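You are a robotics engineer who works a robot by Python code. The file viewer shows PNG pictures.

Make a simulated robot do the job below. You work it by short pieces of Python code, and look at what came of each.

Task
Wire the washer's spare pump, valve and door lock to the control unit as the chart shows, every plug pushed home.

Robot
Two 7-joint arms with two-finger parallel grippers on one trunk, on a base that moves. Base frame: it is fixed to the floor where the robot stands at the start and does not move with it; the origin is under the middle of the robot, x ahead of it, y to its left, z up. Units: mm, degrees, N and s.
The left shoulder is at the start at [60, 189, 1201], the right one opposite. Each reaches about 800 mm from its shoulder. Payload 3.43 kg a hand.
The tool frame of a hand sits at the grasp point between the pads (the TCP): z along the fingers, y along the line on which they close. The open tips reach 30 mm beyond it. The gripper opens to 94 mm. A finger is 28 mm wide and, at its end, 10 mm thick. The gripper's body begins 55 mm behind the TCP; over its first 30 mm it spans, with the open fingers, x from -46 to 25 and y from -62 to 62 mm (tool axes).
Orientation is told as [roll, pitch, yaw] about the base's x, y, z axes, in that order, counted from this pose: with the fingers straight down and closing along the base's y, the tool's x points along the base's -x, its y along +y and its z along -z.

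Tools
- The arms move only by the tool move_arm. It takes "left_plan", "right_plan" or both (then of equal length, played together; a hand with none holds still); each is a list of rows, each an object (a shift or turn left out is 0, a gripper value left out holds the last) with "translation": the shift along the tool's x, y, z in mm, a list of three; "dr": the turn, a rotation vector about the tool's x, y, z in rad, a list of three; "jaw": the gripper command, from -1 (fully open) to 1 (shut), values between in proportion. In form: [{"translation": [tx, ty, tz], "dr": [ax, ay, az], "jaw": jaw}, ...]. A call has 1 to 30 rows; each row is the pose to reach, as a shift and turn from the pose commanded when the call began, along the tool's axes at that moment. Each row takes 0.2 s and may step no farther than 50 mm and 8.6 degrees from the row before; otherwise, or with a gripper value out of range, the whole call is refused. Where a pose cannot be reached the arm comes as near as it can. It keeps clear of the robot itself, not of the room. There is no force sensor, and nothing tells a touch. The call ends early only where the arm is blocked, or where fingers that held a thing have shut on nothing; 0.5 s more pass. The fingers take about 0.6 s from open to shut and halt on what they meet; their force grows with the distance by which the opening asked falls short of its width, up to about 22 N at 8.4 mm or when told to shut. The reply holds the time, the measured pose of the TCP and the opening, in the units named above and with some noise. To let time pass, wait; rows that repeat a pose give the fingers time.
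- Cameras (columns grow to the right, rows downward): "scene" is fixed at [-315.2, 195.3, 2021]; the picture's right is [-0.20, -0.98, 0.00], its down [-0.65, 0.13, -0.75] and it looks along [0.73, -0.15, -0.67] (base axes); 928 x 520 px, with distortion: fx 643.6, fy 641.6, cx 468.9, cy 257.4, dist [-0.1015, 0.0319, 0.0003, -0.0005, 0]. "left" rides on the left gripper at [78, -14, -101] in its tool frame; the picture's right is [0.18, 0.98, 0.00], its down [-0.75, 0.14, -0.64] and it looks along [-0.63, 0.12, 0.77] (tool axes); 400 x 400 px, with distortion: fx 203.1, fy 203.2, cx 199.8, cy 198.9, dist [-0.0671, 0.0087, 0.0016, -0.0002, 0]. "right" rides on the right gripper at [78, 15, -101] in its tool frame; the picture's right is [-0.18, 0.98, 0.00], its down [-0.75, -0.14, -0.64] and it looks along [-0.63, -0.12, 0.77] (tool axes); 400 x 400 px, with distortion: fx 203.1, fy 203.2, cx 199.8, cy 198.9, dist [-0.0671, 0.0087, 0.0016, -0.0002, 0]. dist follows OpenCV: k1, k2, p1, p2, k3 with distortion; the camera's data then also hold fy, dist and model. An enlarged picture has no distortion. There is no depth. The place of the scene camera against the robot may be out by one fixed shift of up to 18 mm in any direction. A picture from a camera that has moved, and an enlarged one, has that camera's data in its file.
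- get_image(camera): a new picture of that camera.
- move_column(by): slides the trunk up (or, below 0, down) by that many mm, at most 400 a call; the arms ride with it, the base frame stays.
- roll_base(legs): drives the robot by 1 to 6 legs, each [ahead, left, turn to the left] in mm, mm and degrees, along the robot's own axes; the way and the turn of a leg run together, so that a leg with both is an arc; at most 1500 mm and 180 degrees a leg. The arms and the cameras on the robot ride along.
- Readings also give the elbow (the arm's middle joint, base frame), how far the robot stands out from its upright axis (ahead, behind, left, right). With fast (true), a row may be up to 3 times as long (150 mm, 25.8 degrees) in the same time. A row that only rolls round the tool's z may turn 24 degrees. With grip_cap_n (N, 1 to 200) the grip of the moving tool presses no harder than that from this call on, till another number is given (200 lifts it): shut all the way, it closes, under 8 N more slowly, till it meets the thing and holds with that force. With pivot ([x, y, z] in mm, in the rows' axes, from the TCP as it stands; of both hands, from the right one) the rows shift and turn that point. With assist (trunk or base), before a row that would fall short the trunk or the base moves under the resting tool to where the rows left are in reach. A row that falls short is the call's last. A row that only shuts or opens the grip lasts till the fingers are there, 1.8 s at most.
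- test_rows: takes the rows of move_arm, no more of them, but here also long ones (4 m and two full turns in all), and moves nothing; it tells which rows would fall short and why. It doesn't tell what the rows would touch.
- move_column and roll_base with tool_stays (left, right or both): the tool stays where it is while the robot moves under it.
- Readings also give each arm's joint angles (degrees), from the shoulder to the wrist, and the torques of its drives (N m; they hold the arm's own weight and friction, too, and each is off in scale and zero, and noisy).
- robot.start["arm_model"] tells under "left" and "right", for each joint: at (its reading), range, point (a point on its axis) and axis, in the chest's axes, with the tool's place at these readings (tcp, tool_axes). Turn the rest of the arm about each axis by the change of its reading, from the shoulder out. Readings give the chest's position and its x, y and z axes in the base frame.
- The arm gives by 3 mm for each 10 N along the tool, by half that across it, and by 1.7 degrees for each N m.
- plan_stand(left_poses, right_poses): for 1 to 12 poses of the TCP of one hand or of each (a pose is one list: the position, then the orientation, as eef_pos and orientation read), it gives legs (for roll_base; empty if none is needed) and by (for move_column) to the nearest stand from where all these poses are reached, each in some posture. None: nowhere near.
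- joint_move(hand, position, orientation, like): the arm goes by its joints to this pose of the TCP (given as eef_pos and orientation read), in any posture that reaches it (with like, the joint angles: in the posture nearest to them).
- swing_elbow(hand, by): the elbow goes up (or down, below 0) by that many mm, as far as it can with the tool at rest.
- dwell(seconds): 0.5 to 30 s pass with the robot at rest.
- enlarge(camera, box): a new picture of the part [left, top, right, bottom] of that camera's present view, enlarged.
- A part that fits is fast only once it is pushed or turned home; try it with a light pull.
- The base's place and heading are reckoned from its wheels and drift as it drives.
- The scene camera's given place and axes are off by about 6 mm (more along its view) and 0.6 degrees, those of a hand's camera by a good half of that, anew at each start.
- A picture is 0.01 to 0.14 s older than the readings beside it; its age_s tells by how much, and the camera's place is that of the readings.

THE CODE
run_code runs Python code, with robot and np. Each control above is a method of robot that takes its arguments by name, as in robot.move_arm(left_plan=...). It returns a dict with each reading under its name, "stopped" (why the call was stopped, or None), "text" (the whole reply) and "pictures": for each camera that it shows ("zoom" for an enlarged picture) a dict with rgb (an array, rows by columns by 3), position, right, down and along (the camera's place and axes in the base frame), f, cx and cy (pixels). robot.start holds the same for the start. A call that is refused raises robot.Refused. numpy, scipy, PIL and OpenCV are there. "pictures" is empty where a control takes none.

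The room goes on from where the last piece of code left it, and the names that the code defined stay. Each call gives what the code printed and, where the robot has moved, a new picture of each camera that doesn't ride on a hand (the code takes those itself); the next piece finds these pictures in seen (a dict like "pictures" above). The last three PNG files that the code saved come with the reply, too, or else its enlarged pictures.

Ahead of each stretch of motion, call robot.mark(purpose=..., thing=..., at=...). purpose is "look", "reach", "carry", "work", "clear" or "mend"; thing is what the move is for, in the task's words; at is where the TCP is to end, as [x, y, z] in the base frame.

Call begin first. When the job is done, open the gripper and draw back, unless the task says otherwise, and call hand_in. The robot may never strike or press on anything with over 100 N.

Request:
begin()

```text
The code runs in /workdir/runs/start0.
time_s: 0.0
left_eef_pos: [524.2, 257.1, 944.1]
left_orientation: [0.0, -0.1, 0.0]
left_width: 93.9
left_joint angles: [8.4, 47.9, 16.8, 77.9, 0.0, 37.3, -8.4]
left_joint torques: [0.76, -14.07, -10.03, -2.86, -0.35, 0.28, -0.04]
left_elbow: [334.0, 228.3, 1343.6]
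right_eef_pos: [310.6, -159.3, 1004.2]
right_orientation: [0.0, 0.0, 0.0]
right_width: 93.8
right_joint angles: [-6.7, 10.3, 26.7, 128.8, 0.0, 14.2, 6.7]
right_joint torques: [-0.5, -8.07, -6.78, -1.59, 0.01, -0.1, 0.03]
right_elbow: [209.9, -170.2, 1461.7]
trunk travel left (down, up): [-773.0, 217.0]
robot x, y, heading: [2.7, 2.9, 0.1]
stands out: [572.0, 230.0, 319.0, 261.0]
chest position: [2.8, 0.2, 1201.6]
chest axes: [[1.0, 0.0, -0.0018], [0.0, 1.0, -0.0003], [0.0018, 0.0003, 1.0]]
at 0 s; pictures: scene
```

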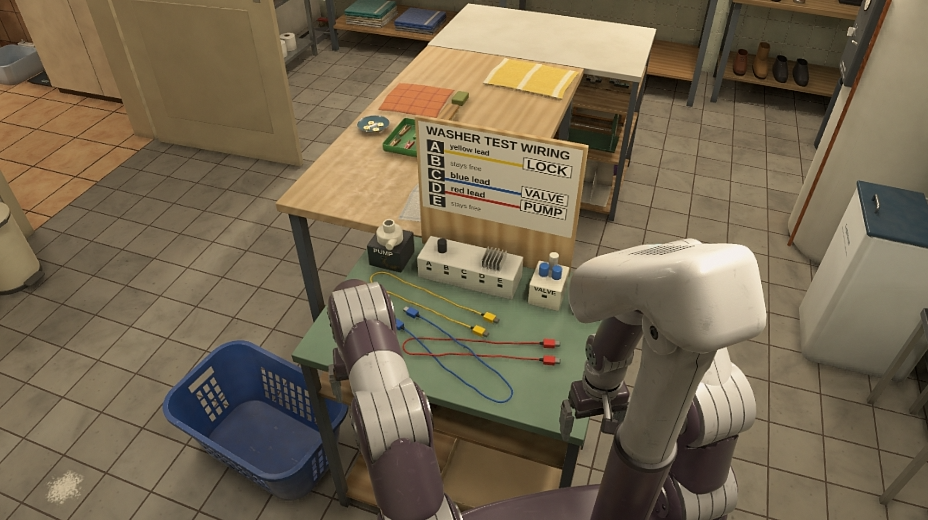

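```python
from PIL import Image
import json
print(robot.start.keys())
print(robot.start['arm_model'])
def save(p,name):
    Image.fromarray(np.asarray(p['rgb']).astype(np.uint8)).save(name)
r=robot.enlarge(camera='scene',box=[340,190,620,420]); save(r['pictures']['zoom'],'a.png')
print({k:v for k,v in r['pictures']['zoom'].items() if k!='rgb'}, r['pictures']['zoom']['rgb'].shape)
r=robot.get_image(camera='left'); save(r['pictures']['left'],'b.png')
print({k:v for k,v in r['pictures']['left'].items() if k!='rgb'})
r=robot.get_image(camera='right'); save(r['pictures']['right'],'c.png')
print(r['text'])
```

```text
dict_keys(['stopped', 'text', 'time_s', 'left_eef_pos', 'left_orientation', 'left_width', 'left_joint angles', 'left_joint torques', 'left_elbow', 'right_eef_pos', 'right_orientation', 'right_width', 'right_joint angles', 'right_joint torques', 'right_elbow', 'trunk travel left (down, up)', 'robot x, y, heading', 'stands out', 'chest position', 'chest axes', 'pictures', 'arm_model'])
{'left': {'at': [8.38, 47.93, 16.82, 77.89, 0.01, 37.31, -8.39], 'range': [[-129.0, 129.0], [-18.0, 155.0], [-26.0, 95.0], [2.0, 147.0], [-164.0, 164.0], [-115.0, 55.0], [-172.0, 172.0]], 'point': [[58.1, 188.5, -99.4], [57.9, 188.5, 0.6], [174.3, 205.6, 107.2], [330.9, 228.7, 143.8], [410.2, 240.4, 96.2], [520.9, 256.7, -49.8], [521.1, 256.7, -119.8]], 'axis': [[-0.0018, -0.0003, 1.0], [-0.1457, 0.9893, 0.0], [-0.1457, 0.9893, 0.0], [-0.1457, 0.9893, 0.0], [-0.6018, -0.0887, 0.7937], [-0.1458, 0.9893, 0.0], [-0.0027, -0.0004, 1.0]], 'slides': [False, False, False, False, False, False, False], 'tcp': [521.5, 256.8, -254.8], 'tool_axes': [[-1.0, 0.0001, -0.0027], [0.0, 1.0, 0.0004], [0.0027, 0.0004, -1.0]]}, 'right': {'at': [-6.73, 10.28, 26.72, 128.8, -0.03, 14.15, 6.75], 'range': [[-129.0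, 129.0], [-18.0, 155.0], [-26.0, 95.0], [2.0, 147.0], [-164.0, 164.0], [-115.0, 55.0], [-172.0, 172.0]], 'point': [[58.1, -189.2, -99.6], [57.9, -189.2, 0.4], [85.8, -185.9, 156.7], [208.0, -171.5, 262.8], [262.6, -165.1, 187.5], [307.7, -159.7, 9.3], [307.8, -159.7, -60.7]], 'axis': [[0.0018, 0.0003, -1.0], [-0.1172, 0.9931, 0.0001], [-0.1172, 0.9931, 0.0001], [-0.1172, 0.9931, 0.0001], [0.2453, 0.029, -0.969], [-0.1176, 0.9931, 0.0], [0.0025, 0.0003, -1.0]], 'slides': [False, False, False, False, False, False, False], 'tcp': [308.2, -159.7, -195.7], 'tool_axes': [[-1.0, -0.0001, -0.0025], [-0.0001, 1.0, 0.0003], [0.0025, 0.0003, -1.0]]}}
{'position': array([-315.2,  195.3, 2021. ]), 'right': array([-0.1951, -0.9808,  0.    ]), 'down': array([-0.6523,  0.1298, -0.7467]), 'along': array([ 0.7324, -0.1457, -0.6651]), 'f': 1430.6, 'cx': 438.5, 'cy': 151.3, 'age_s': 0.106} (518, 928, 3)
{'position': array([ 446.2,  242.5, 1043.9]), 'right': array([-1.851e-01,  9.827e-01,  3.000e-04]), 'down': array([0.7534, 0.1417, 0.6422]), 'along': array([ 0.6311,  0.1191, -0.7666]), 'f': 203.1, 'cx': 199.8, 'cy': 198.9, 'fy': 203.2, 'dist': array([-0.0671,  0.0087,  0.0016, -0.0002,  0.    ]), 'model': 'radial', 'age_s': 0.09}
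taken
at 0 s; pictures: a.png, b.png, c.png
```

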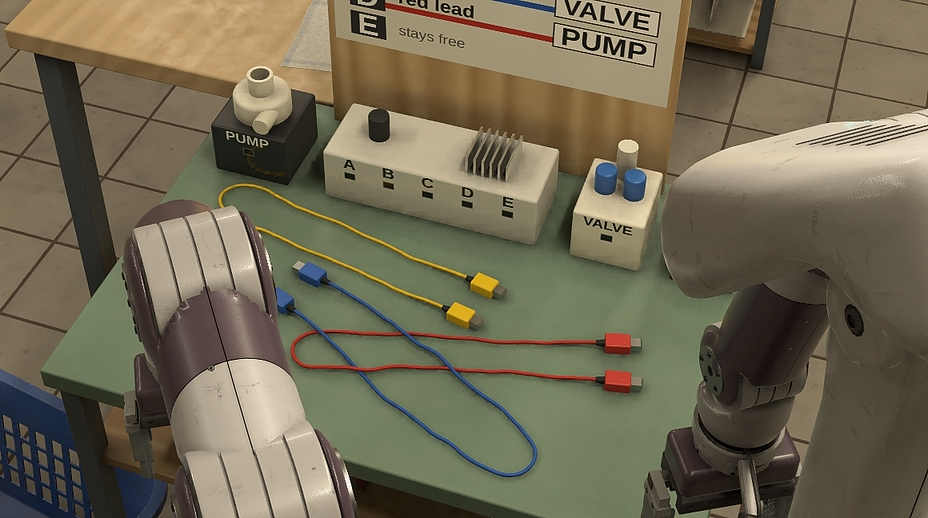

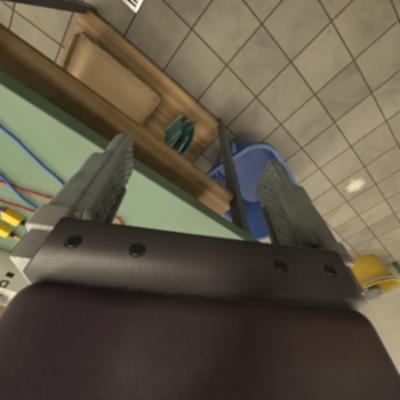

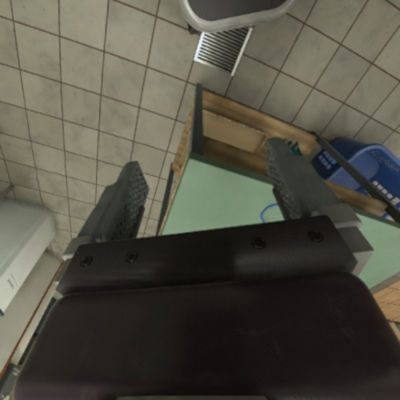

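```python
Z={}
def zoom(cam,box,name):
    r=robot.enlarge(camera=cam,box=box); p=r['pictures']['zoom']; save(p,name+'.png'); Z[name]=p
    print(name,p['rgb'].shape,p['f'],p['cx'],p['cy'])
    return p
zoom('scene',[405,105,605,235],'chart')
zoom('scene',[355,210,515,300],'s1')
zoom('scene',[470,240,630,330],'s2')
```

```text
chart (518, 928, 3) 2526.6 320.0 606.5
s1 (518, 928, 3) 3683.5 658.8 273.0
s2 (518, 928, 3) 3665.9 -1.9 100.2
at 0 s; pictures: chart.png, s1.png, s2.png
```

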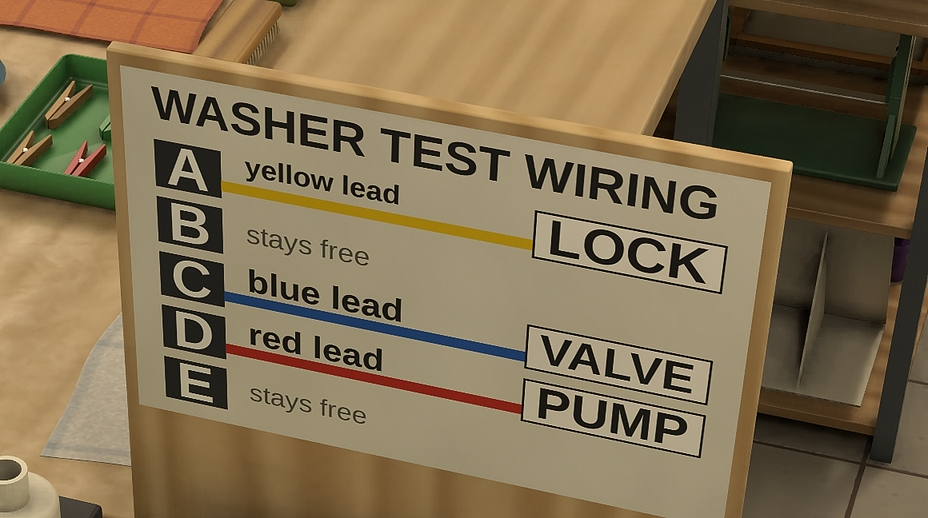

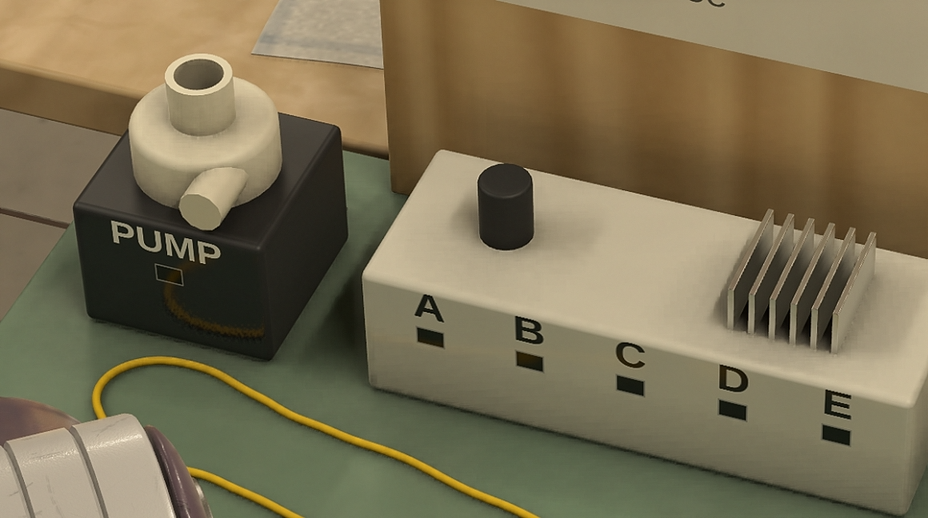

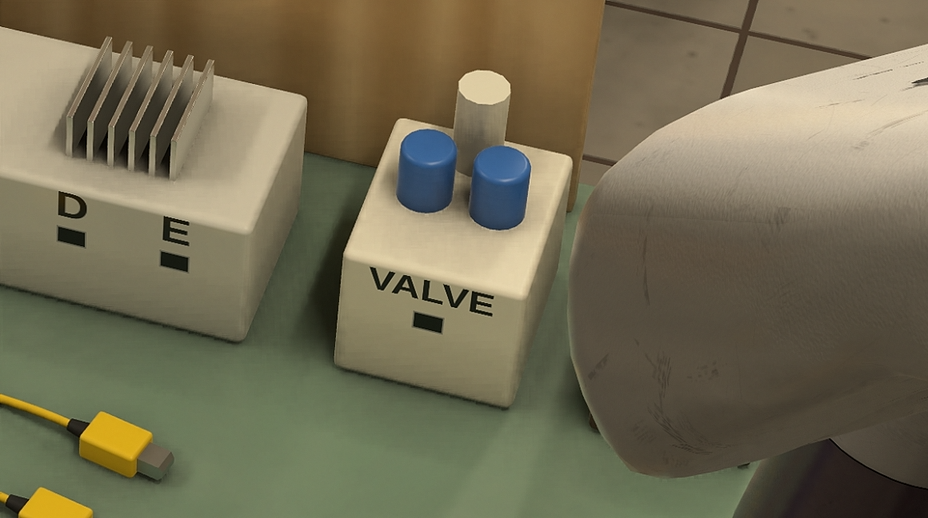

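```python
zoom('scene',[440,295,580,375],'s3')
zoom('scene',[350,275,490,355],'s4')
zoom('scene',[270,220,670,520],'s5')
```

```text
s3 (518, 928, 3) 4121.8 198.6 -241.8
s4 (518, 928, 3) 4130.6 779.6 -113.7
s5 (518, 928, 3) 1082.3 461.7 63.7
at 0 s; pictures: s3.png, s4.png, s5.png
```

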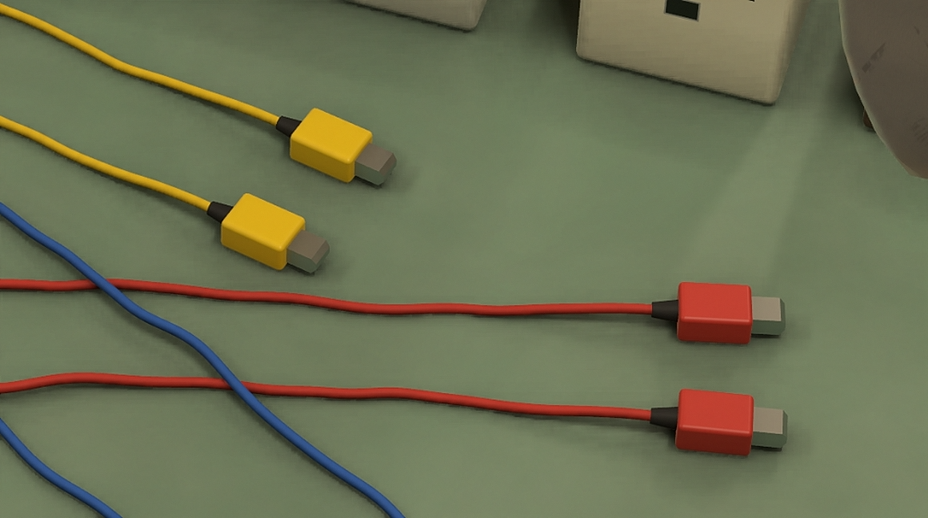

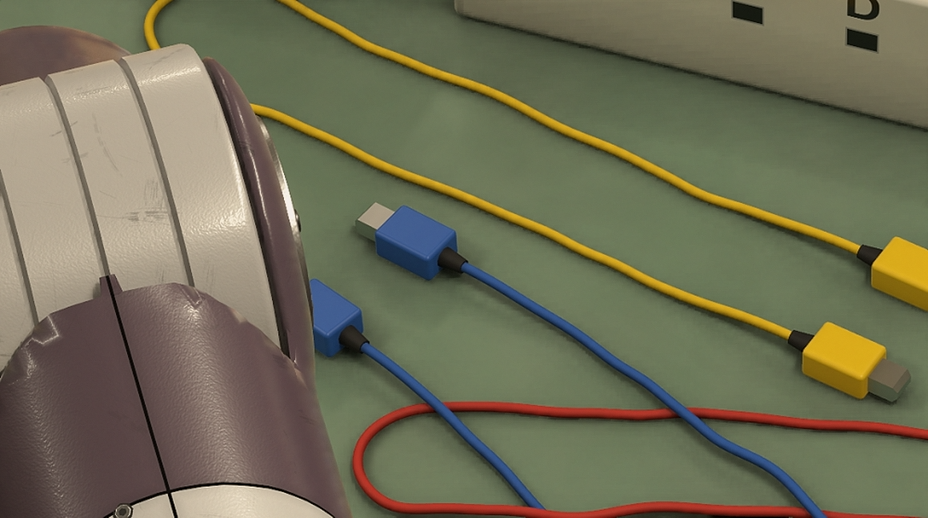

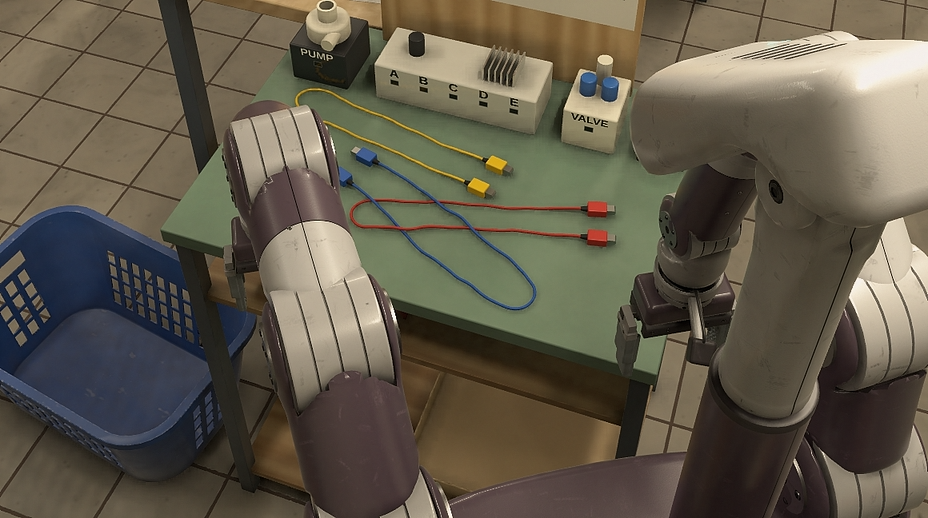

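```python
import cv2
def ray(p,uv):
    u,v=uv
    fx=p['f']; fy=p.get('fy',fx)
    if 'dist' in p and p['dist'] is not None:
        K=np.array([[fx,0,p['cx']],[0,fy,p['cy']],[0,0,1.]])
        x,y=cv2.undistortPointsIter(np.array([[[u,v]]],float),K,np.array(p['dist'],float),None,None,(3,50,1e-9))[0,0]
    else:
        x=(u-p['cx'])/fx;y=(v-p['cy'])/fy
    d=np.array(p['right'])*x+np.array(p['down'])*y+np.array(p['along'])
    return np.array(p['position'],float),d/np.linalg.norm(d)
def onz(p,uv,z):
    o,d=ray(p,uv); return o+d*(z-o[2])/d[2]
def tri(*rs):
    A=np.zeros((3,3));b=np.zeros(3)
    for o,d in rs:
        M=np.eye(3)-np.outer(d,d);A+=M;b+=M@o
    X=np.linalg.solve(A,b)
    return X,[round(float(np.linalg.norm(np.cross(X-o,d))),2) for o,d in rs]
def proj(p,X):
    X=np.atleast_2d(X)-np.array(p['position'])
    R=np.array([p['right'],p['down'],p['along']]).T
    c=np.linalg.solve(R,X.T).T
    x=c[:,0]/c[:,2];y=c[:,1]/c[:,2]
    if 'dist' in p and p['dist'] is not None:
        k1,k2,p1,p2,k3=p['dist'];r2=x*x+y*y;s=1+k1*r2+k2*r2**2+k3*r2**3
        x,y=x*s+2*p1*x*y+p2*(r2+2*x*x),y*s+p1*(r2+2*y*y)+2*p2*x*y
    return np.c_[p['f']*x+p['cx'],p.get('fy',p['f'])*y+p['cy']]
np.set_printoptions(precision=2,suppress=True,linewidth=160)
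zoom('left',[0,180,130,310],'l1')
zoom('right',[150,70,330,250],'r1')
zoom('left',[150,100,330,280],'l2')
```

```text
l1 (400, 400, 3) 555.4 592.5 64.0
r1 (400, 400, 3) 428.5 108.5 288.9
l2 (400, 400, 3) 432.7 108.7 221.0
at 0 s; pictures: l1.png, r1.png, l2.png
```

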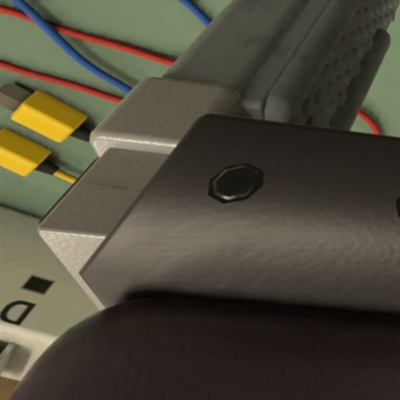

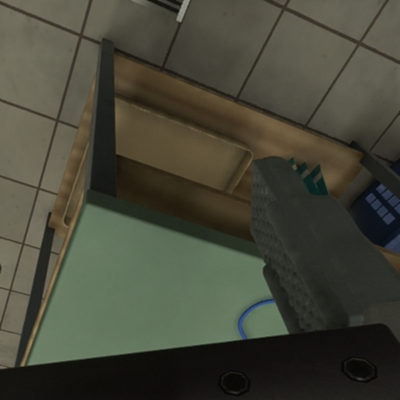

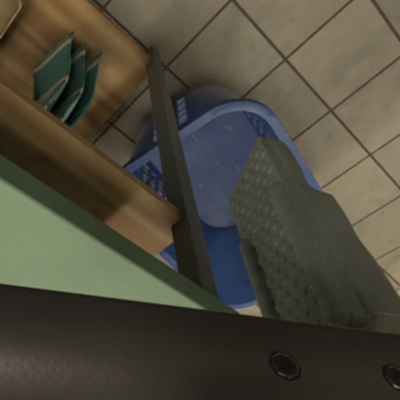

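```python
print('D',tri(ray(Z['s1'],(732.5,410)),ray(Z['l1'],(38,285))))
print('yellow2 body',tri(ray(Z['s3'],(263,231)),ray(Z['l1'],(48,117))))
print('table corner',tri(ray(Z['s5'],(658,376)),ray(Z['r1'],(86,203))))
print('blue loop',tri(ray(Z['s5'],(527,306)),ray(Z['r1'],(248,309))))
```

```text
D (array([886.67, -77.36, 840.57]), [1.77, 1.77])
yellow2 body (array([748.22, -41.83, 802.19]), [0.64, 0.64])
table corner (array([ 370.88, -188.88,  837.68]), [2.14, 2.14])
blue loop (array([531.99, -64.49, 798.  ]), [2.59, 2.59])
at 0 s; pictures: none, as the robot has not moved
```

```python
ZT=795
for n,uv in [('NL',(161,232)),('NR',(658,376)),('FL',(289,29))]: print(n,onz(Z['s5'],uv,ZT))
for n,uv in [('unit BL',(370,387)),('unit BR',(908,515)),('pump BL',(87,318)),('pump BR',(272,361))]: print(n,onz(Z['s1'],uv,ZT))
for n,uv in [('valve BL',(334,365)),('valve BR',(511,408)),('unit BR',(243,342)),('lock BL?',(590,428)),('lock BR?',(746,468))]: print(n,onz(Z['s2'],uv,ZT))
for n,uv in [('PUMP',(169.5,274.5)),('A',(430,337.5)),('B',(529.5,361)),('C',(630.5,385.5)),('D',(732.5,410)),('E',(836,434.5))]: print(n,onz(Z['s1'],uv,840))
print('VALVE',onz(Z['s2'],(428,322.5),840))
for n,uv in [('y1 back',(283,125)),('y1 tip',(388,170)),('y2 back',(212,209)),('y2 tip',(321,258)),('r1 back',(655,310)),('r1 tip',(785,316)),('r2 back',(655,416)),('r2 tip',(787,428))]: print(n,onz(Z['s3'],uv,803))
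for n,uv in [('b1 back',(463,267)),('b1 tip',(365,218)),('b2 back',(362,346)),('b2 body',(322,305))]: print(n,onz(Z['s4'],uv,803))
# top-down view
sc=robot.enlarge(camera='scene',box=[280,200,680,460])['pictures']['zoom']
def topdown(p,z,name,x0=350,x1=1050,y0=-500,y1=450,s=1.2):
    H=int((x1-x0)*s);W=int((y1-y0)*s)
    xx,yy=np.meshgrid(x1-np.arange(H)/s,y1-np.arange(W)/s,indexing='ij')
    uv=proj(p,np.c_[xx.ravel(),yy.ravel(),np.full(xx.size,z)]).astype(np.float32)
    im=cv2.remap(np.asarray(p['rgb']).astype(np.uint8),uv[:,0].reshape(H,W),uv[:,1].reshape(H,W),cv2.INTER_CUBIC)
    for x in range(int(np.ceil(x0/100))*100,x1,100):
        r_=int((x1-x)*s);cv2.line(im,(0,r_),(W,r_),(255,255,255),1);cv2.putText(im,str(x),(2,r_-2),0,0.45,(255,255,255),1)
    for y in range(int(np.ceil(y0/100))*100,y1,100):
        c=int((y1-y)*s);cv2.line(im,(c,0),(c,H),(255,255,255),1);cv2.putText(im,str(y),(c+2,12),0,0.45,(255,255,255),1)
    Image.fromarray(im).save(name)
topdown(sc,797,'top.png')
```

```text
NL [760.08 425.97 795.  ]
NR [ 393.19 -203.09  795.  ]
FL [1184.78  208.    795.  ]
unit BL [980.81  79.89 795.  ]
unit BR [ 845.89 -154.1   795.  ]
pump BL [1057.17  210.1   795.  ]
pump BR [1008.39  124.2   795.  ]
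valve BL [ 822.77 -190.37  795.  ]
valve BR [ 780.31 -262.94  795.  ]
unit BR [ 845.56 -152.51  795.  ]
lock BL? [ 761.21 -294.61  795.  ]
lock BR? [ 723.81 -356.02  795.  ]
PUMP [1030.23  168.03  840.  ]
A [961.44  51.62 840.  ]
B [936.23   8.24 840.  ]
C [910.56 -35.1  840.  ]
D [885.17 -78.27 840.  ]
E [ 860.01 -121.5   840.  ]
VALVE [ 798.61 -225.06  840.  ]
y1 back [800.92 -61.49 803.  ]
y1 tip [768.71 -97.47 803.  ]
y2 back [761.97 -24.39 803.  ]
y2 tip [728.5  -61.13 803.  ]
r1 back [ 677.38 -181.89  803.  ]
r1 tip [ 664.68 -230.23  803.  ]
r2 back [ 627.03 -167.47  803.  ]
r2 tip [ 611.8  -214.53  803.  ]
b1 back [825.32  98.11 803.  ]
b1 tip [860.03 133.43 803.  ]
b2 back [791.01 143.05 803.  ]
b2 body [815.83 156.03 803.  ]
at 0 s; pictures: top.png
```

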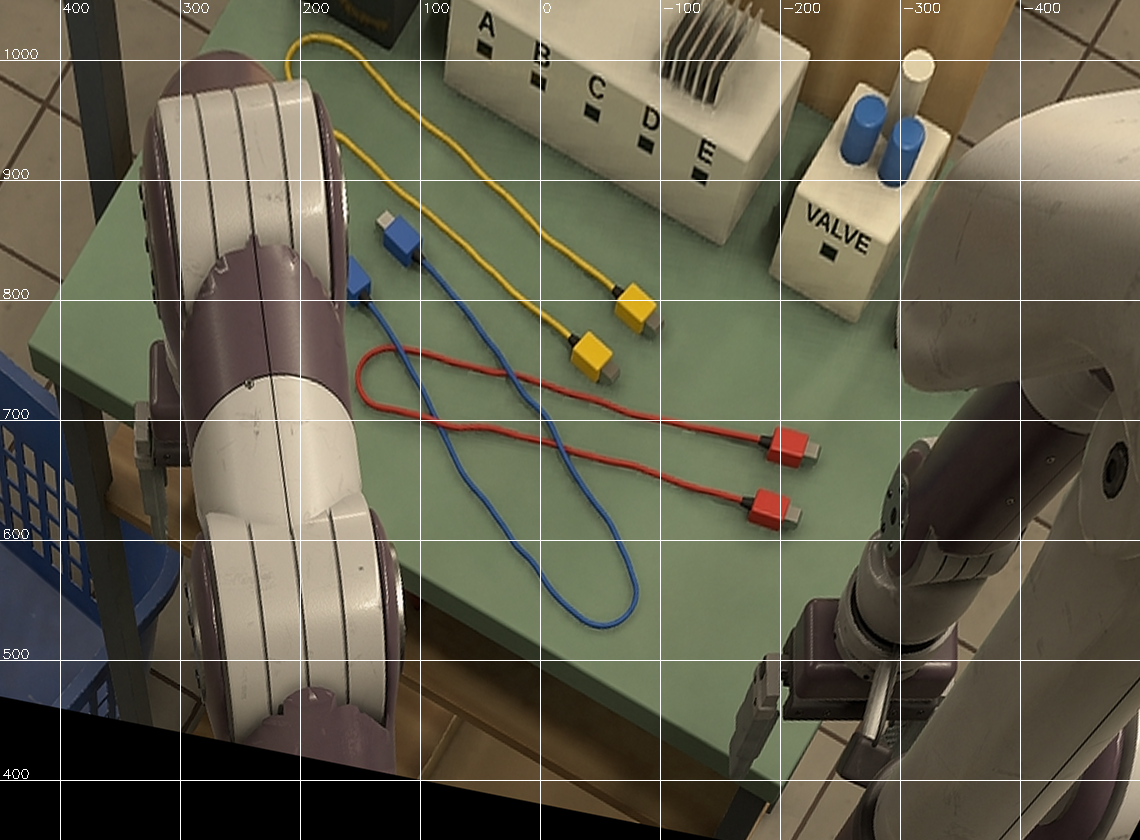

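```python
zoom('scene',[395,320,495,376],'x1')
p=Z['x1'];
zoom('scene',[525,330,575,372],'x2')
zoom('scene',[462,303,512,341],'x3')
```

```text
x1 (518, 928, 3) 5889.1 683.4 -574.9
x2 (518, 928, 3) 7816.2 -526.0 -886.3
x3 (518, 928, 3) 8700.4 218.8 -618.2
at 0 s; pictures: x1.png, x2.png, x3.png
```

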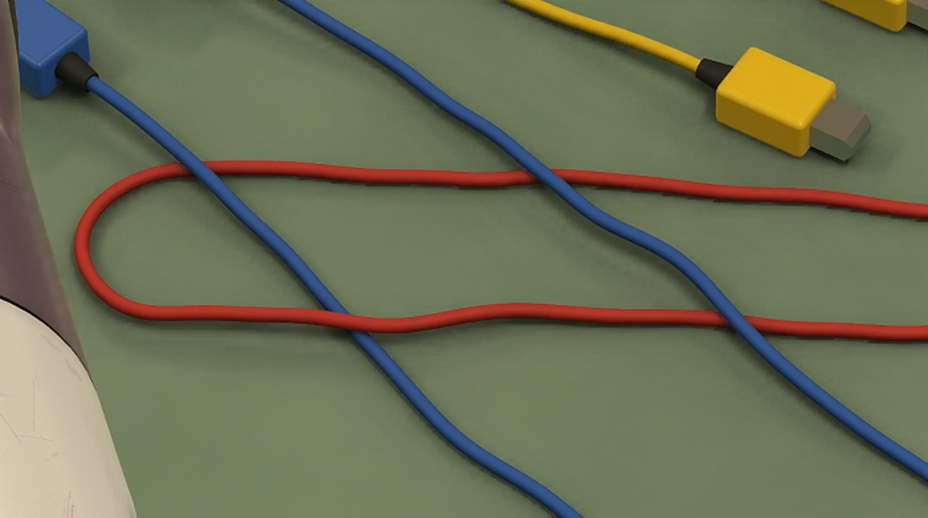

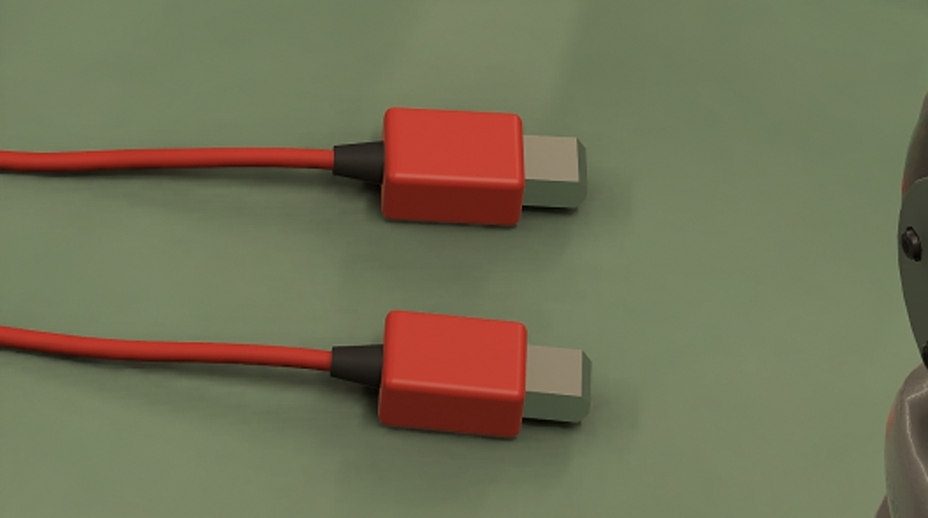

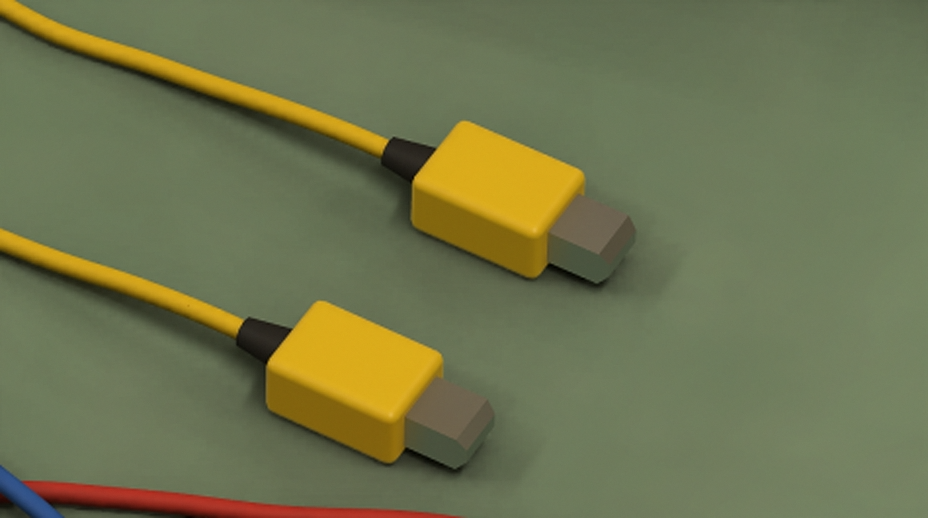

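```python
zoom('right',[160,0,320,100],'base')
p=Z['x2']
for n,uv in [('top BL',(386,108)),('top BR',(522,115)),('top FR',(524,182)),('top FL',(385,177))]: print(n,onz(p,uv,810))
for n,uv in [('bot FL',(383,219)),('bot FR',(519,226))]: print(n,onz(p,uv,795))
for n,uv in [('tip BL',(524,135)),('tip BR',(576.5,137)),('tip FR',(579.5,181.5)),('tip FL',(526,179))]: print(n,onz(p,uv,807))
zoom('scene',[450,262,490,290],'sock')
zoom('scene',[540,280,640,350],'lock')
```

```text
base (400, 400, 3) 465.6 97.7 522.6
top BL [ 683.21 -192.86  810.  ]
top BR [ 676.  -219.5  810. ]
top FR [ 658.83 -214.68  810.  ]
top FL [ 665.57 -187.51  810.  ]
bot FL [ 667.05 -188.73  795.  ]
bot FR [ 659.88 -215.33  795.  ]
tip BL [ 673.23 -219.35  807.  ]
tip BR [ 670.63 -229.68  807.  ]
tip FR [ 659.17 -226.75  807.  ]
tip FL [ 661.92 -216.32  807.  ]
sock (518, 928, 3) 9495.3 447.9 -16.1
lock (518, 928, 3) 4695.4 -426.0 -165.9
at 0 s; pictures: base.png, sock.png, lock.png
```

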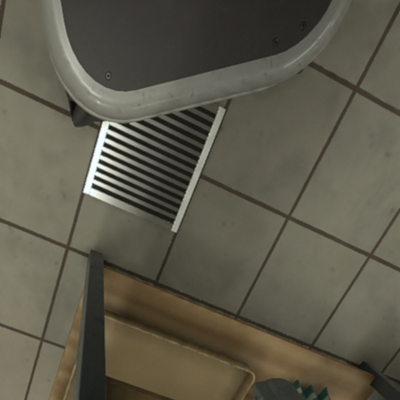

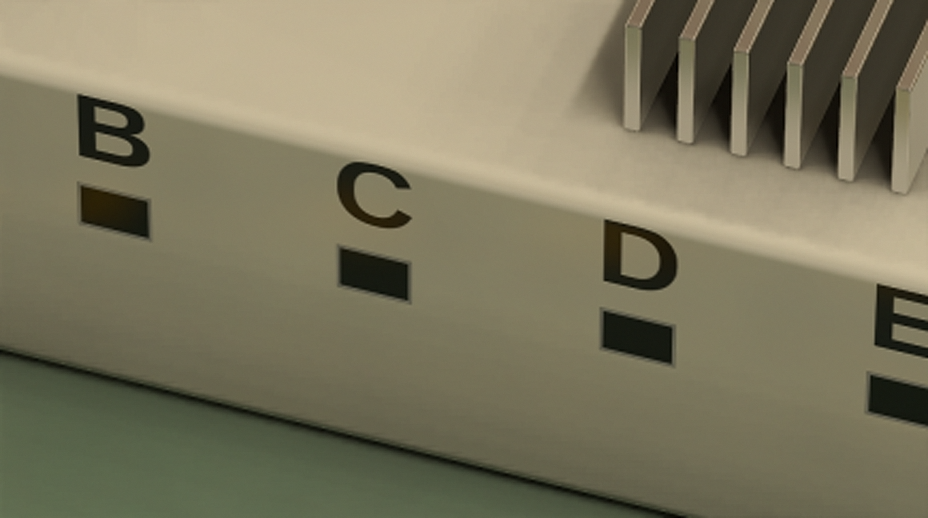

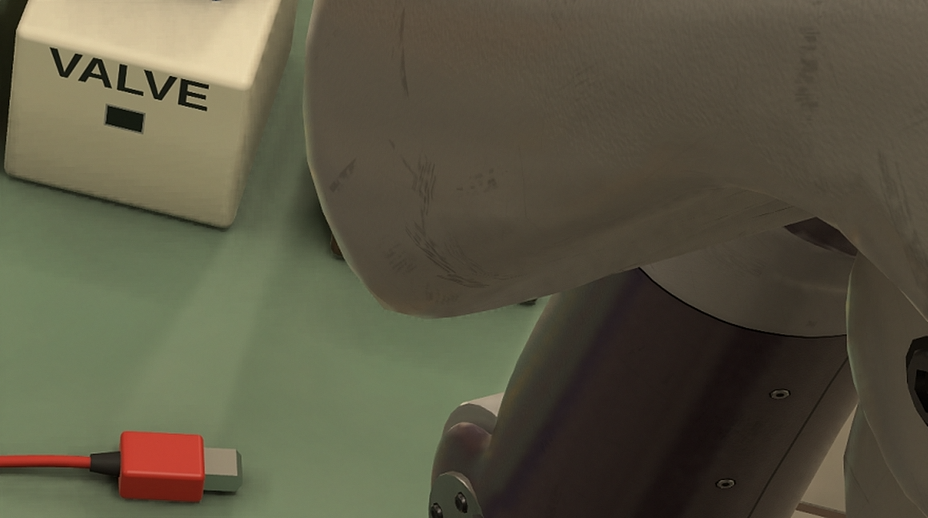

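```python
from scipy.spatial.transform import Rotation as Rot, Slerp
from scipy.optimize import least_squares
for uv in [(42,0),(52,55),(75,105),(130,122),(220,100),(290,75),(340,25)]: print(uv,onz(Z['base'],uv,200))
print('leg foot',onz(Z['base'],(90,251),0),onz(Z['base'],(368,358),0), 'shelf',onz(Z['base'],(235,315),100))
TH=np.radians(-30.4); U=np.array([np.cos(TH),np.sin(TH),0]); V=np.array([-np.sin(TH),np.cos(TH),0]); EZ=np.array([0,0,1.]); O=np.array([910.6,-35.1,0])
def T2B(u,v,z): return O+u*U+v*V+z*EZ
def B2T(X): X=np.array(X)-O; return np.array([X@U,X@V,X[2]])
R0=np.diag([-1.,1,-1])
def RofO(o): return Rot.from_euler('xyz',o,degrees=True).as_matrix()@R0
def OofR(R): return Rot.from_matrix(R@R0.T).as_euler('xyz',degrees=True)
AM=robot.start['arm_model']
def fk(hand,q):
    m=AM[hand]; R=np.eye(3); t=np.zeros(3); pts=[]
    for i in range(7):
        a=np.array(m['axis'][i]);a=a/np.linalg.norm(a);p=np.array(m['point'][i])
        pts.append(R@p+t)
        Ri=Rot.from_rotvec(a*np.radians(q[i]-m['at'][i])).as_matrix()
        t=t+R@(p-Ri@p); R=R@Ri
    return R@np.array(m['tcp'])+t, R@np.array(m['tool_axes']).T, np.array(pts)
print(RofO([0,-20,0])[:,2])
def onplane(p,uv,X0,n):
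    o,d=ray(p,uv); return o+d*((X0-o)@n)/(d@n)
for uv in [(338,245),(411,263),(410,303),(338,285)]: print(B2T(onplane(Z['sock'],uv,O,U)))
print([B2T(onz(Z['base'],uv,0)) for uv in [(90,251),(368,358)]])
sc0=robot.start['pictures']['scene']
print('basket',[B2T(onz(sc0,uv,280)) for uv in [(165,410),(280,480),(348,410),(235,342)]])
```

```text
(42, 0) [  87.2  -193.54  200.  ]
(52, 55) [ 139.12 -193.32  200.  ]
(75, 105) [ 195.15 -173.29  200.  ]
(130, 122) [228.46 -97.68 200.  ]
(220, 100) [228.75  33.11 200.  ]
(290, 75) [220.65 130.21 200.  ]
(340, 25) [183.21 192.32 200.  ]
leg foot [ 413.45 -197.78    0.  ] [755.78 409.88   0.  ] shelf [564.92  76.28 100.  ]
[ 0.34  0.   -0.94]
[  0.     7.05 844.96]
[ -0.    -6.92 844.82]
[  0.    -6.7  834.79]
[  0.     7.13 834.98]
[array([-346.48, -391.89,    0.  ]), array([-358.71,  305.46,    0.  ])]
basket [array([-366.67,  913.25,  280.  ]), array([-452.83,  422.42,  280.  ]), array([-158.22,  344.75,  280.  ]), array([-34.82, 862.15, 280.  ])]
at 0 s; pictures: none, as the robot has not moved
```

```python
def rodr(a,th):
    K=np.array([[0,-a[2],a[1]],[a[2],0,-a[0]],[-a[1],a[0],0]]);return np.eye(3)+np.sin(th)*K+(1-np.cos(th))*K@K
AMn={h:dict(a=[np.array(x)/np.linalg.norm(x) for x in AM[h]['axis']],p=np.array(AM[h]['point']),at=np.array(AM[h]['at']),tcp=np.array(AM[h]['tcp']),R=np.array(AM[h]['tool_axes']).T,rg=np.array(AM[h]['range'])) for h in AM}
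def fk(hand,q):
    m=AMn[hand]; R=np.eye(3); t=np.zeros(3); pts=[]
    for i in range(7):
        p=m['p'][i]; pts.append(R@p+t)
        Ri=rodr(m['a'][i],np.radians(q[i]-m['at'][i])); t=t+R@(p-Ri@p); R=R@Ri
    return R@m['tcp']+t, R@m['R'], np.array(pts)
def ik(hand,P,R,q0=None):
    m=AMn[hand]; q0=m['at'] if q0 is None else np.array(q0)
    def f(q):
        p,r,_=fk(hand,q); return np.r_[p-P,(r-R).ravel()*200,(q-q0)*0.002]
    s=least_squares(f,np.clip(q0,m['rg'][:,0]+3.1,m['rg'][:,1]-3.1),bounds=(m['rg'][:,0]+3,m['rg'][:,1]-3),max_nfev=40)
    return s.x,np.linalg.norm(s.fun[:12])
jobs=[('y1','right',(-85,-98,803),-101),('LOCK','right',(-17,-340,840),0),('y2','left',(-138,-88,803),-101),('A','left',(-17,100,840),0),
('r1','right',(-121,-266,803),-75),('D','right',(-17,-50,840),0),('r2','left',(-174,-279,803),-77),('PUMP','left',(-17,236,840),0),
('b1','right',(-136,93,803),76),('VALVE','right',(-17,-220,840),0),('b2','left',(-188,113,803),70),('C','left',(-17,0,840),0),
('y1','left',(-85,-98,803),-101),('y2','right',(-138,-88,803),-101),('b2','right',(-188,113,803),70),('b1','left',(-136,93,803),76),('r1','left',(-121,-266,803),-75)]
import time
def evalstand(u0,v0,zc,tilt,show=False):
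    out=[]
    for n,h,g,yaw in jobs:
        R=RofO([0,-tilt,yaw]); P=np.array(g)-22*R[:,2]-np.array([u0,v0,zc])
        q,e=ik(h,P,R); out.append(f'{n}{h[0]}:{e:.0f}')
        if show: print(n,h,q.round(0),round(e,1))
    print(u0,v0,zc,tilt,' '.join(out))
t0=time.time()
for zc in (1130,1200,1270):
    for tilt in (15,25):
        evalstand(-620,-50,zc,tilt)
print(time.time()-t0)
evalstand(-620,-50,1200,20,True)
```

```text
-620 -50 1130 15 y1r:13 LOCKr:0 y2l:0 Al:0 r1r:0 Dr:0 r2l:0 PUMPl:0 b1r:0 VALVEr:0 b2l:0 Cl:0 y1l:0 y2r:5 b2r:0 b1l:0 r1l:0
-620 -50 1130 25 y1r:0 LOCKr:0 y2l:0 Al:0 r1r:0 Dr:0 r2l:0 PUMPl:0 b1r:0 VALVEr:0 b2l:0 Cl:0 y1l:0 y2r:0 b2r:0 b1l:0 r1l:0
-620 -50 1200 15 y1r:10 LOCKr:0 y2l:0 Al:0 r1r:0 Dr:0 r2l:0 PUMPl:0 b1r:0 VALVEr:0 b2l:0 Cl:0 y1l:0 y2r:1 b2r:0 b1l:0 r1l:0
-620 -50 1200 25 y1r:0 LOCKr:0 y2l:0 Al:0 r1r:0 Dr:0 r2l:0 PUMPl:0 b1r:0 VALVEr:0 b2l:0 Cl:0 y1l:0 y2r:0 b2r:0 b1l:0 r1l:0
-620 -50 1270 15 y1r:13 LOCKr:0 y2l:0 Al:0 r1r:0 Dr:0 r2l:0 PUMPl:0 b1r:0 VALVEr:0 b2l:0 Cl:0 y1l:0 y2r:1 b2r:0 b1l:0 r1l:8
-620 -50 1270 25 y1r:11 LOCKr:0 y2l:0 Al:0 r1r:0 Dr:0 r2l:0 PUMPl:0 b1r:0 VALVEr:0 b2l:0 Cl:0 y1l:0 y2r:0 b2r:0 b1l:0 r1l:0
4.285930156707764
y1 right [-24.  90.  -5.  49. 161. -59. -43.] 0.0
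LOCK right [ 12.  64.  17.  67.  18.  13. -29.] 0.0
y2 left [ -19.   63.   28.   59.   39.   33. -115.] 0.0
A left [-5. 60. 22. 67. -8. 11. 12.] 0.0
r1 right [ -7.  72.   1.  91. 123. -24. -45.] 0.0
D right [-22.  67.  18.  56. -20.  22.  40.] 0.0
r2 left [-43.  74.  18.  51.  29.  24. -59.] 0.0
PUMP left [ 12.  61.  22.  64.  17.  14. -27.] 0.0
b1 right [ -32.   79.   -2.   74. -136.  -20.   96.] 0.0
VALVE right [-2. 61. 20. 69. -5. 10.  7.] 0.0
b2 left [-16.  64.  10. 102.  99. -20. -14.] 0.0
C left [-17.  63.  22.  60. -19.  17.  34.] 0.0
y1 left [ -18.   78.   13.   48.   30.   43. -106.] 0.0
y2 right [-27.  84.  -9.  73. 159. -47. -35.] 0.0
b2 right [ -39.   76.   -4.   87. -111.  -11.   81.] 0.0
b1 left [-17.  70.   5.  88. 131. -27. -41.] 0.0
r1 left [-38.  83.   9.  41.  23.  32. -55.] 0.0
-620 -50 1200 20 y1r:0 LOCKr:0 y2l:0 Al:0 r1r:0 Dr:0 r2l:0 PUMPl:0 b1r:0 VALVEr:0 b2l:0 Cl:0 y1l:0 y2r:0 b2r:0 b1l:0 r1l:0
at 0 s; pictures: none, as the robot has not moved
```

```python
def ik(hand,P,R,q0=None,mg=2):
    m=AMn[hand]; q0=np.array([0,65,20,60,0,25,0.]) if q0 is None else np.array(q0)
    lo=m['rg'][:,0]+mg; hi=m['rg'][:,1]-mg; lo[5]=5
    def f(q):
        p,r,_=fk(hand,q); return np.r_[p-P,(r-R).ravel()*200,(q-q0)*0.002]
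    s=least_squares(f,np.clip(q0,lo+.1,hi-.1),bounds=(lo,hi),max_nfev=60)
    return s.x,np.linalg.norm(s.fun[:12])
jobs=[('y1','left',(-85,-98,803),-101),('A','left',(-17,100,840),0),('y2','right',(-138,-88,803),-101),('y2h','right',(-138,-88,870),-101),('LOCK','right',(-17,-340,840),0),
('r1','right',(-121,-266,803),-75),('D','right',(-17,-50,840),0),('b1','right',(-136,93,803),76),('b1h','right',(-136,93,870),76),('VALVE','right',(-17,-220,840),0),('b2','left',(-188,113,803),70),('C','left',(-17,0,840),0),
('r2','left',(-174,-279,803),-77),('PUMP','left',(-17,236,840),0)]
evalstand(-622,-25,1200,18,True)
evalstand(-622,-10,1200,18)
evalstand(-622,-10,1170,18)
evalstand(-632,-10,1200,18)
evalstand(-622,-10,1200,15)
```

```text
y1 left [-21.  79.  15.  40.  26.  45. -98.] 0.0
A left [-8. 61. 24. 61. -8. 17. 15.] 0.0
y2 right [-24.  74.   7.  69. -22.  43. 143.] 0.0
y2h right [-24.  64.   5.  78. -21.  46. 141.] 0.0
LOCK right [ 15.  63.  23.  57.  13.  20. -26.] 0.0
r1 right [ -2.  51.  46.  58. -41.  28. 114.] 0.0
D right [-19.  65.  21.  54. -15.  23.  32.] 0.0
b1 right [-30.  62.  35.  48.  31.  25. -73.] 0.0
b1h right [-30.  50.  36.  56.  28.  28. -70.] 0.0
VALVE right [ 1. 60. 25. 62.  1. 16. -1.] 0.0
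b2 left [-18.  41.  57.  65. -48.  25. 133.] 0.0
C left [-19.  65.  21.  54. -15.  23.  31.] 0.0
r2 left [-45.  80.  15.  40.  18.  31. -47.] 0.0
PUMP left [  9.  61.  24.  61.   9.  17. -17.] 0.0
-622 -25 1200 18 y1l:0 Al:0 y2r:0 y2hr:0 LOCKr:0 r1r:0 Dr:0 b1r:0 b1hr:0 VALVEr:0 b2l:0 Cl:0 r2l:0 PUMPl:0
-622 -10 1200 18 y1l:0 Al:0 y2r:0 y2hr:0 LOCKr:0 r1r:0 Dr:0 b1r:0 b1hr:0 VALVEr:0 b2l:0 Cl:0 r2l:0 PUMPl:0
-622 -10 1170 18 y1l:0 Al:0 y2r:0 y2hr:0 LOCKr:0 r1r:0 Dr:0 b1r:0 b1hr:0 VALVEr:0 b2l:0 Cl:0 r2l:0 PUMPl:0
-632 -10 1200 18 y1l:0 Al:0 y2r:0 y2hr:0 LOCKr:0 r1r:0 Dr:0 b1r:0 b1hr:0 VALVEr:0 b2l:0 Cl:0 r2l:0 PUMPl:0
-622 -10 1200 15 y1l:0 Al:0 y2r:0 y2hr:0 LOCKr:0 r1r:0 Dr:0 b1r:0 b1hr:0 VALVEr:0 b2l:0 Cl:0 r2l:0 PUMPl:0
at 0 s; pictures: none, as the robot has not moved
```

```python
goal=T2B(-622,-25,0); x0,y0,h0=robot.start['robot x, y, heading']
th=np.radians(-30.4-h0)
D=Rot.from_euler('z',-h0,degrees=True).apply(goal-np.array([x0,y0,0]))
w=Rot.from_euler('z',-th/2).apply(D)*(th/2)/np.sin(th/2)
print(goal,w)
robot.mark(purpose='reach',thing='yellow lead',at=T2B(-622+524,-25+257,944).round().tolist())
last=robot.roll_base(legs=[[float(w[0]),float(w[1]),float(np.degrees(th))]])
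print(last['text'])
for k,p in last['pictures'].items(): print(k,{a:b for a,b in p.items() if a!='rgb'})
```

```text
[361.47 258.09   0.  ] [282.93 344.13   0.  ]
time_s: 3.1
left_eef_pos: [936.4, 220.0, 943.1]
left_orientation: [-0.1, 0.1, -29.2]
left_width: 93.9
left_joint angles: [8.4, 48.0, 16.8, 77.8, 0.0, 37.4, -8.4]
left_joint torques: [0.6, -13.97, -10.0, -3.06, -0.32, 0.33, -0.07]
left_elbow: [757.6, 290.1, 1346.0]
right_eef_pos: [547.7, -40.1, 1003.8]
right_orientation: [-0.1, 0.1, -29.2]
right_width: 93.8
right_joint angles: [-6.8, 10.3, 26.7, 128.8, -0.1, 14.2, 6.8]
right_joint torques: [-0.3, -8.03, -6.66, -1.64, -0.03, -0.09, 0.05]
right_elbow: [450.6, -2.0, 1463.7]
trunk travel left (down, up): [-773.0, 217.0]
robot x, y, heading: [357.3, 250.5, -29.3]
stands out: [572.0, 253.0, 320.0, 264.0]
chest position: [354.5, 250.9, 1200.2]
chest axes: [[0.8732, -0.4874, -0.0016], [0.4874, 0.8732, -0.0009], [0.0019, 0.0, 1.0]]
at 3 s; pictures: scene
```

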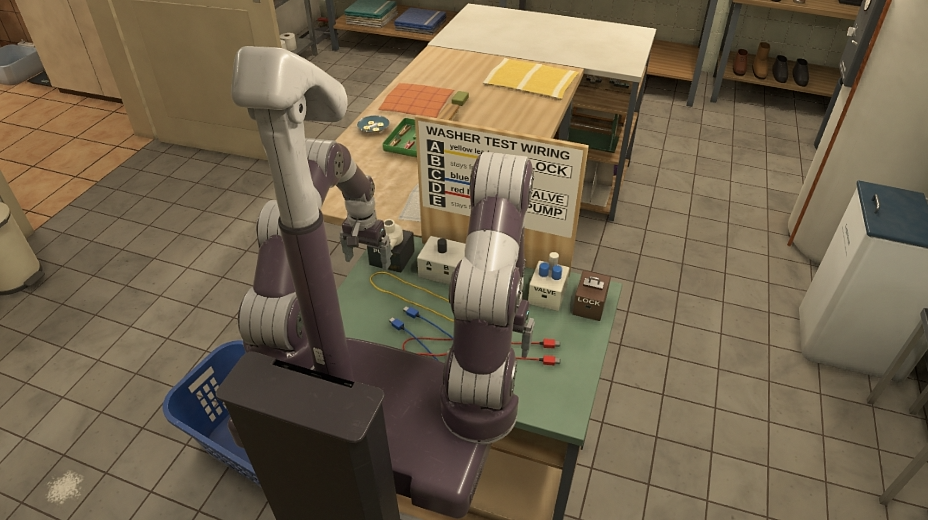

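```python
zoom('scene',[525,250,625,325],'lock2')
zoom('scene',[360,262,470,342],'blue2')
rl=robot.get_image(camera='left'); rr=robot.get_image(camera='right')
print(rl.keys())
Z['L0']=rl['pictures']['left'];Z['R0']=rr['pictures']['right']
im=np.hstack([cv2.resize(np.asarray(Z[k]['rgb']).astype(np.uint8),None,fx=2,fy=2,interpolation=cv2.INTER_CUBIC) for k in ('L0','R0')])
Image.fromarray(im).save('h.png')
print({a:b for a,b in Z['L0'].items() if a!='rgb'})
print({a:b for a,b in Z['lock2'].items() if a!='rgb'})
```

```text
lock2 (518, 928, 3) 4405.0 -266.5 50.9
blue2 (518, 928, 3) 4139.5 812.1 -29.7
dict_keys(['stopped', 'text', 'taken', 'pictures'])
{'position': array([ 861.1,  245.2, 1043.7]), 'right': array([ 0.32,  0.95, -0.  ]), 'down': array([ 0.73, -0.24,  0.64]), 'along': array([ 0.61, -0.2 , -0.77]), 'f': 203.1, 'cx': 199.8, 'cy': 198.9, 'fy': 203.2, 'dist': array([-0.07,  0.01,  0.  , -0.  ,  0.  ]), 'model': 'radial', 'age_s': 0.112}
{'position': array([-315.2,  195.3, 2021. ]), 'right': array([-0.2 , -0.98,  0.  ]), 'down': array([-0.65,  0.13, -0.75]), 'along': array([ 0.73, -0.15, -0.67]), 'f': 4405.0, 'cx': -266.5, 'cy': 50.9, 'age_s': 0.095}
at 3 s; pictures: lock2.png, blue2.png, h.png
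```

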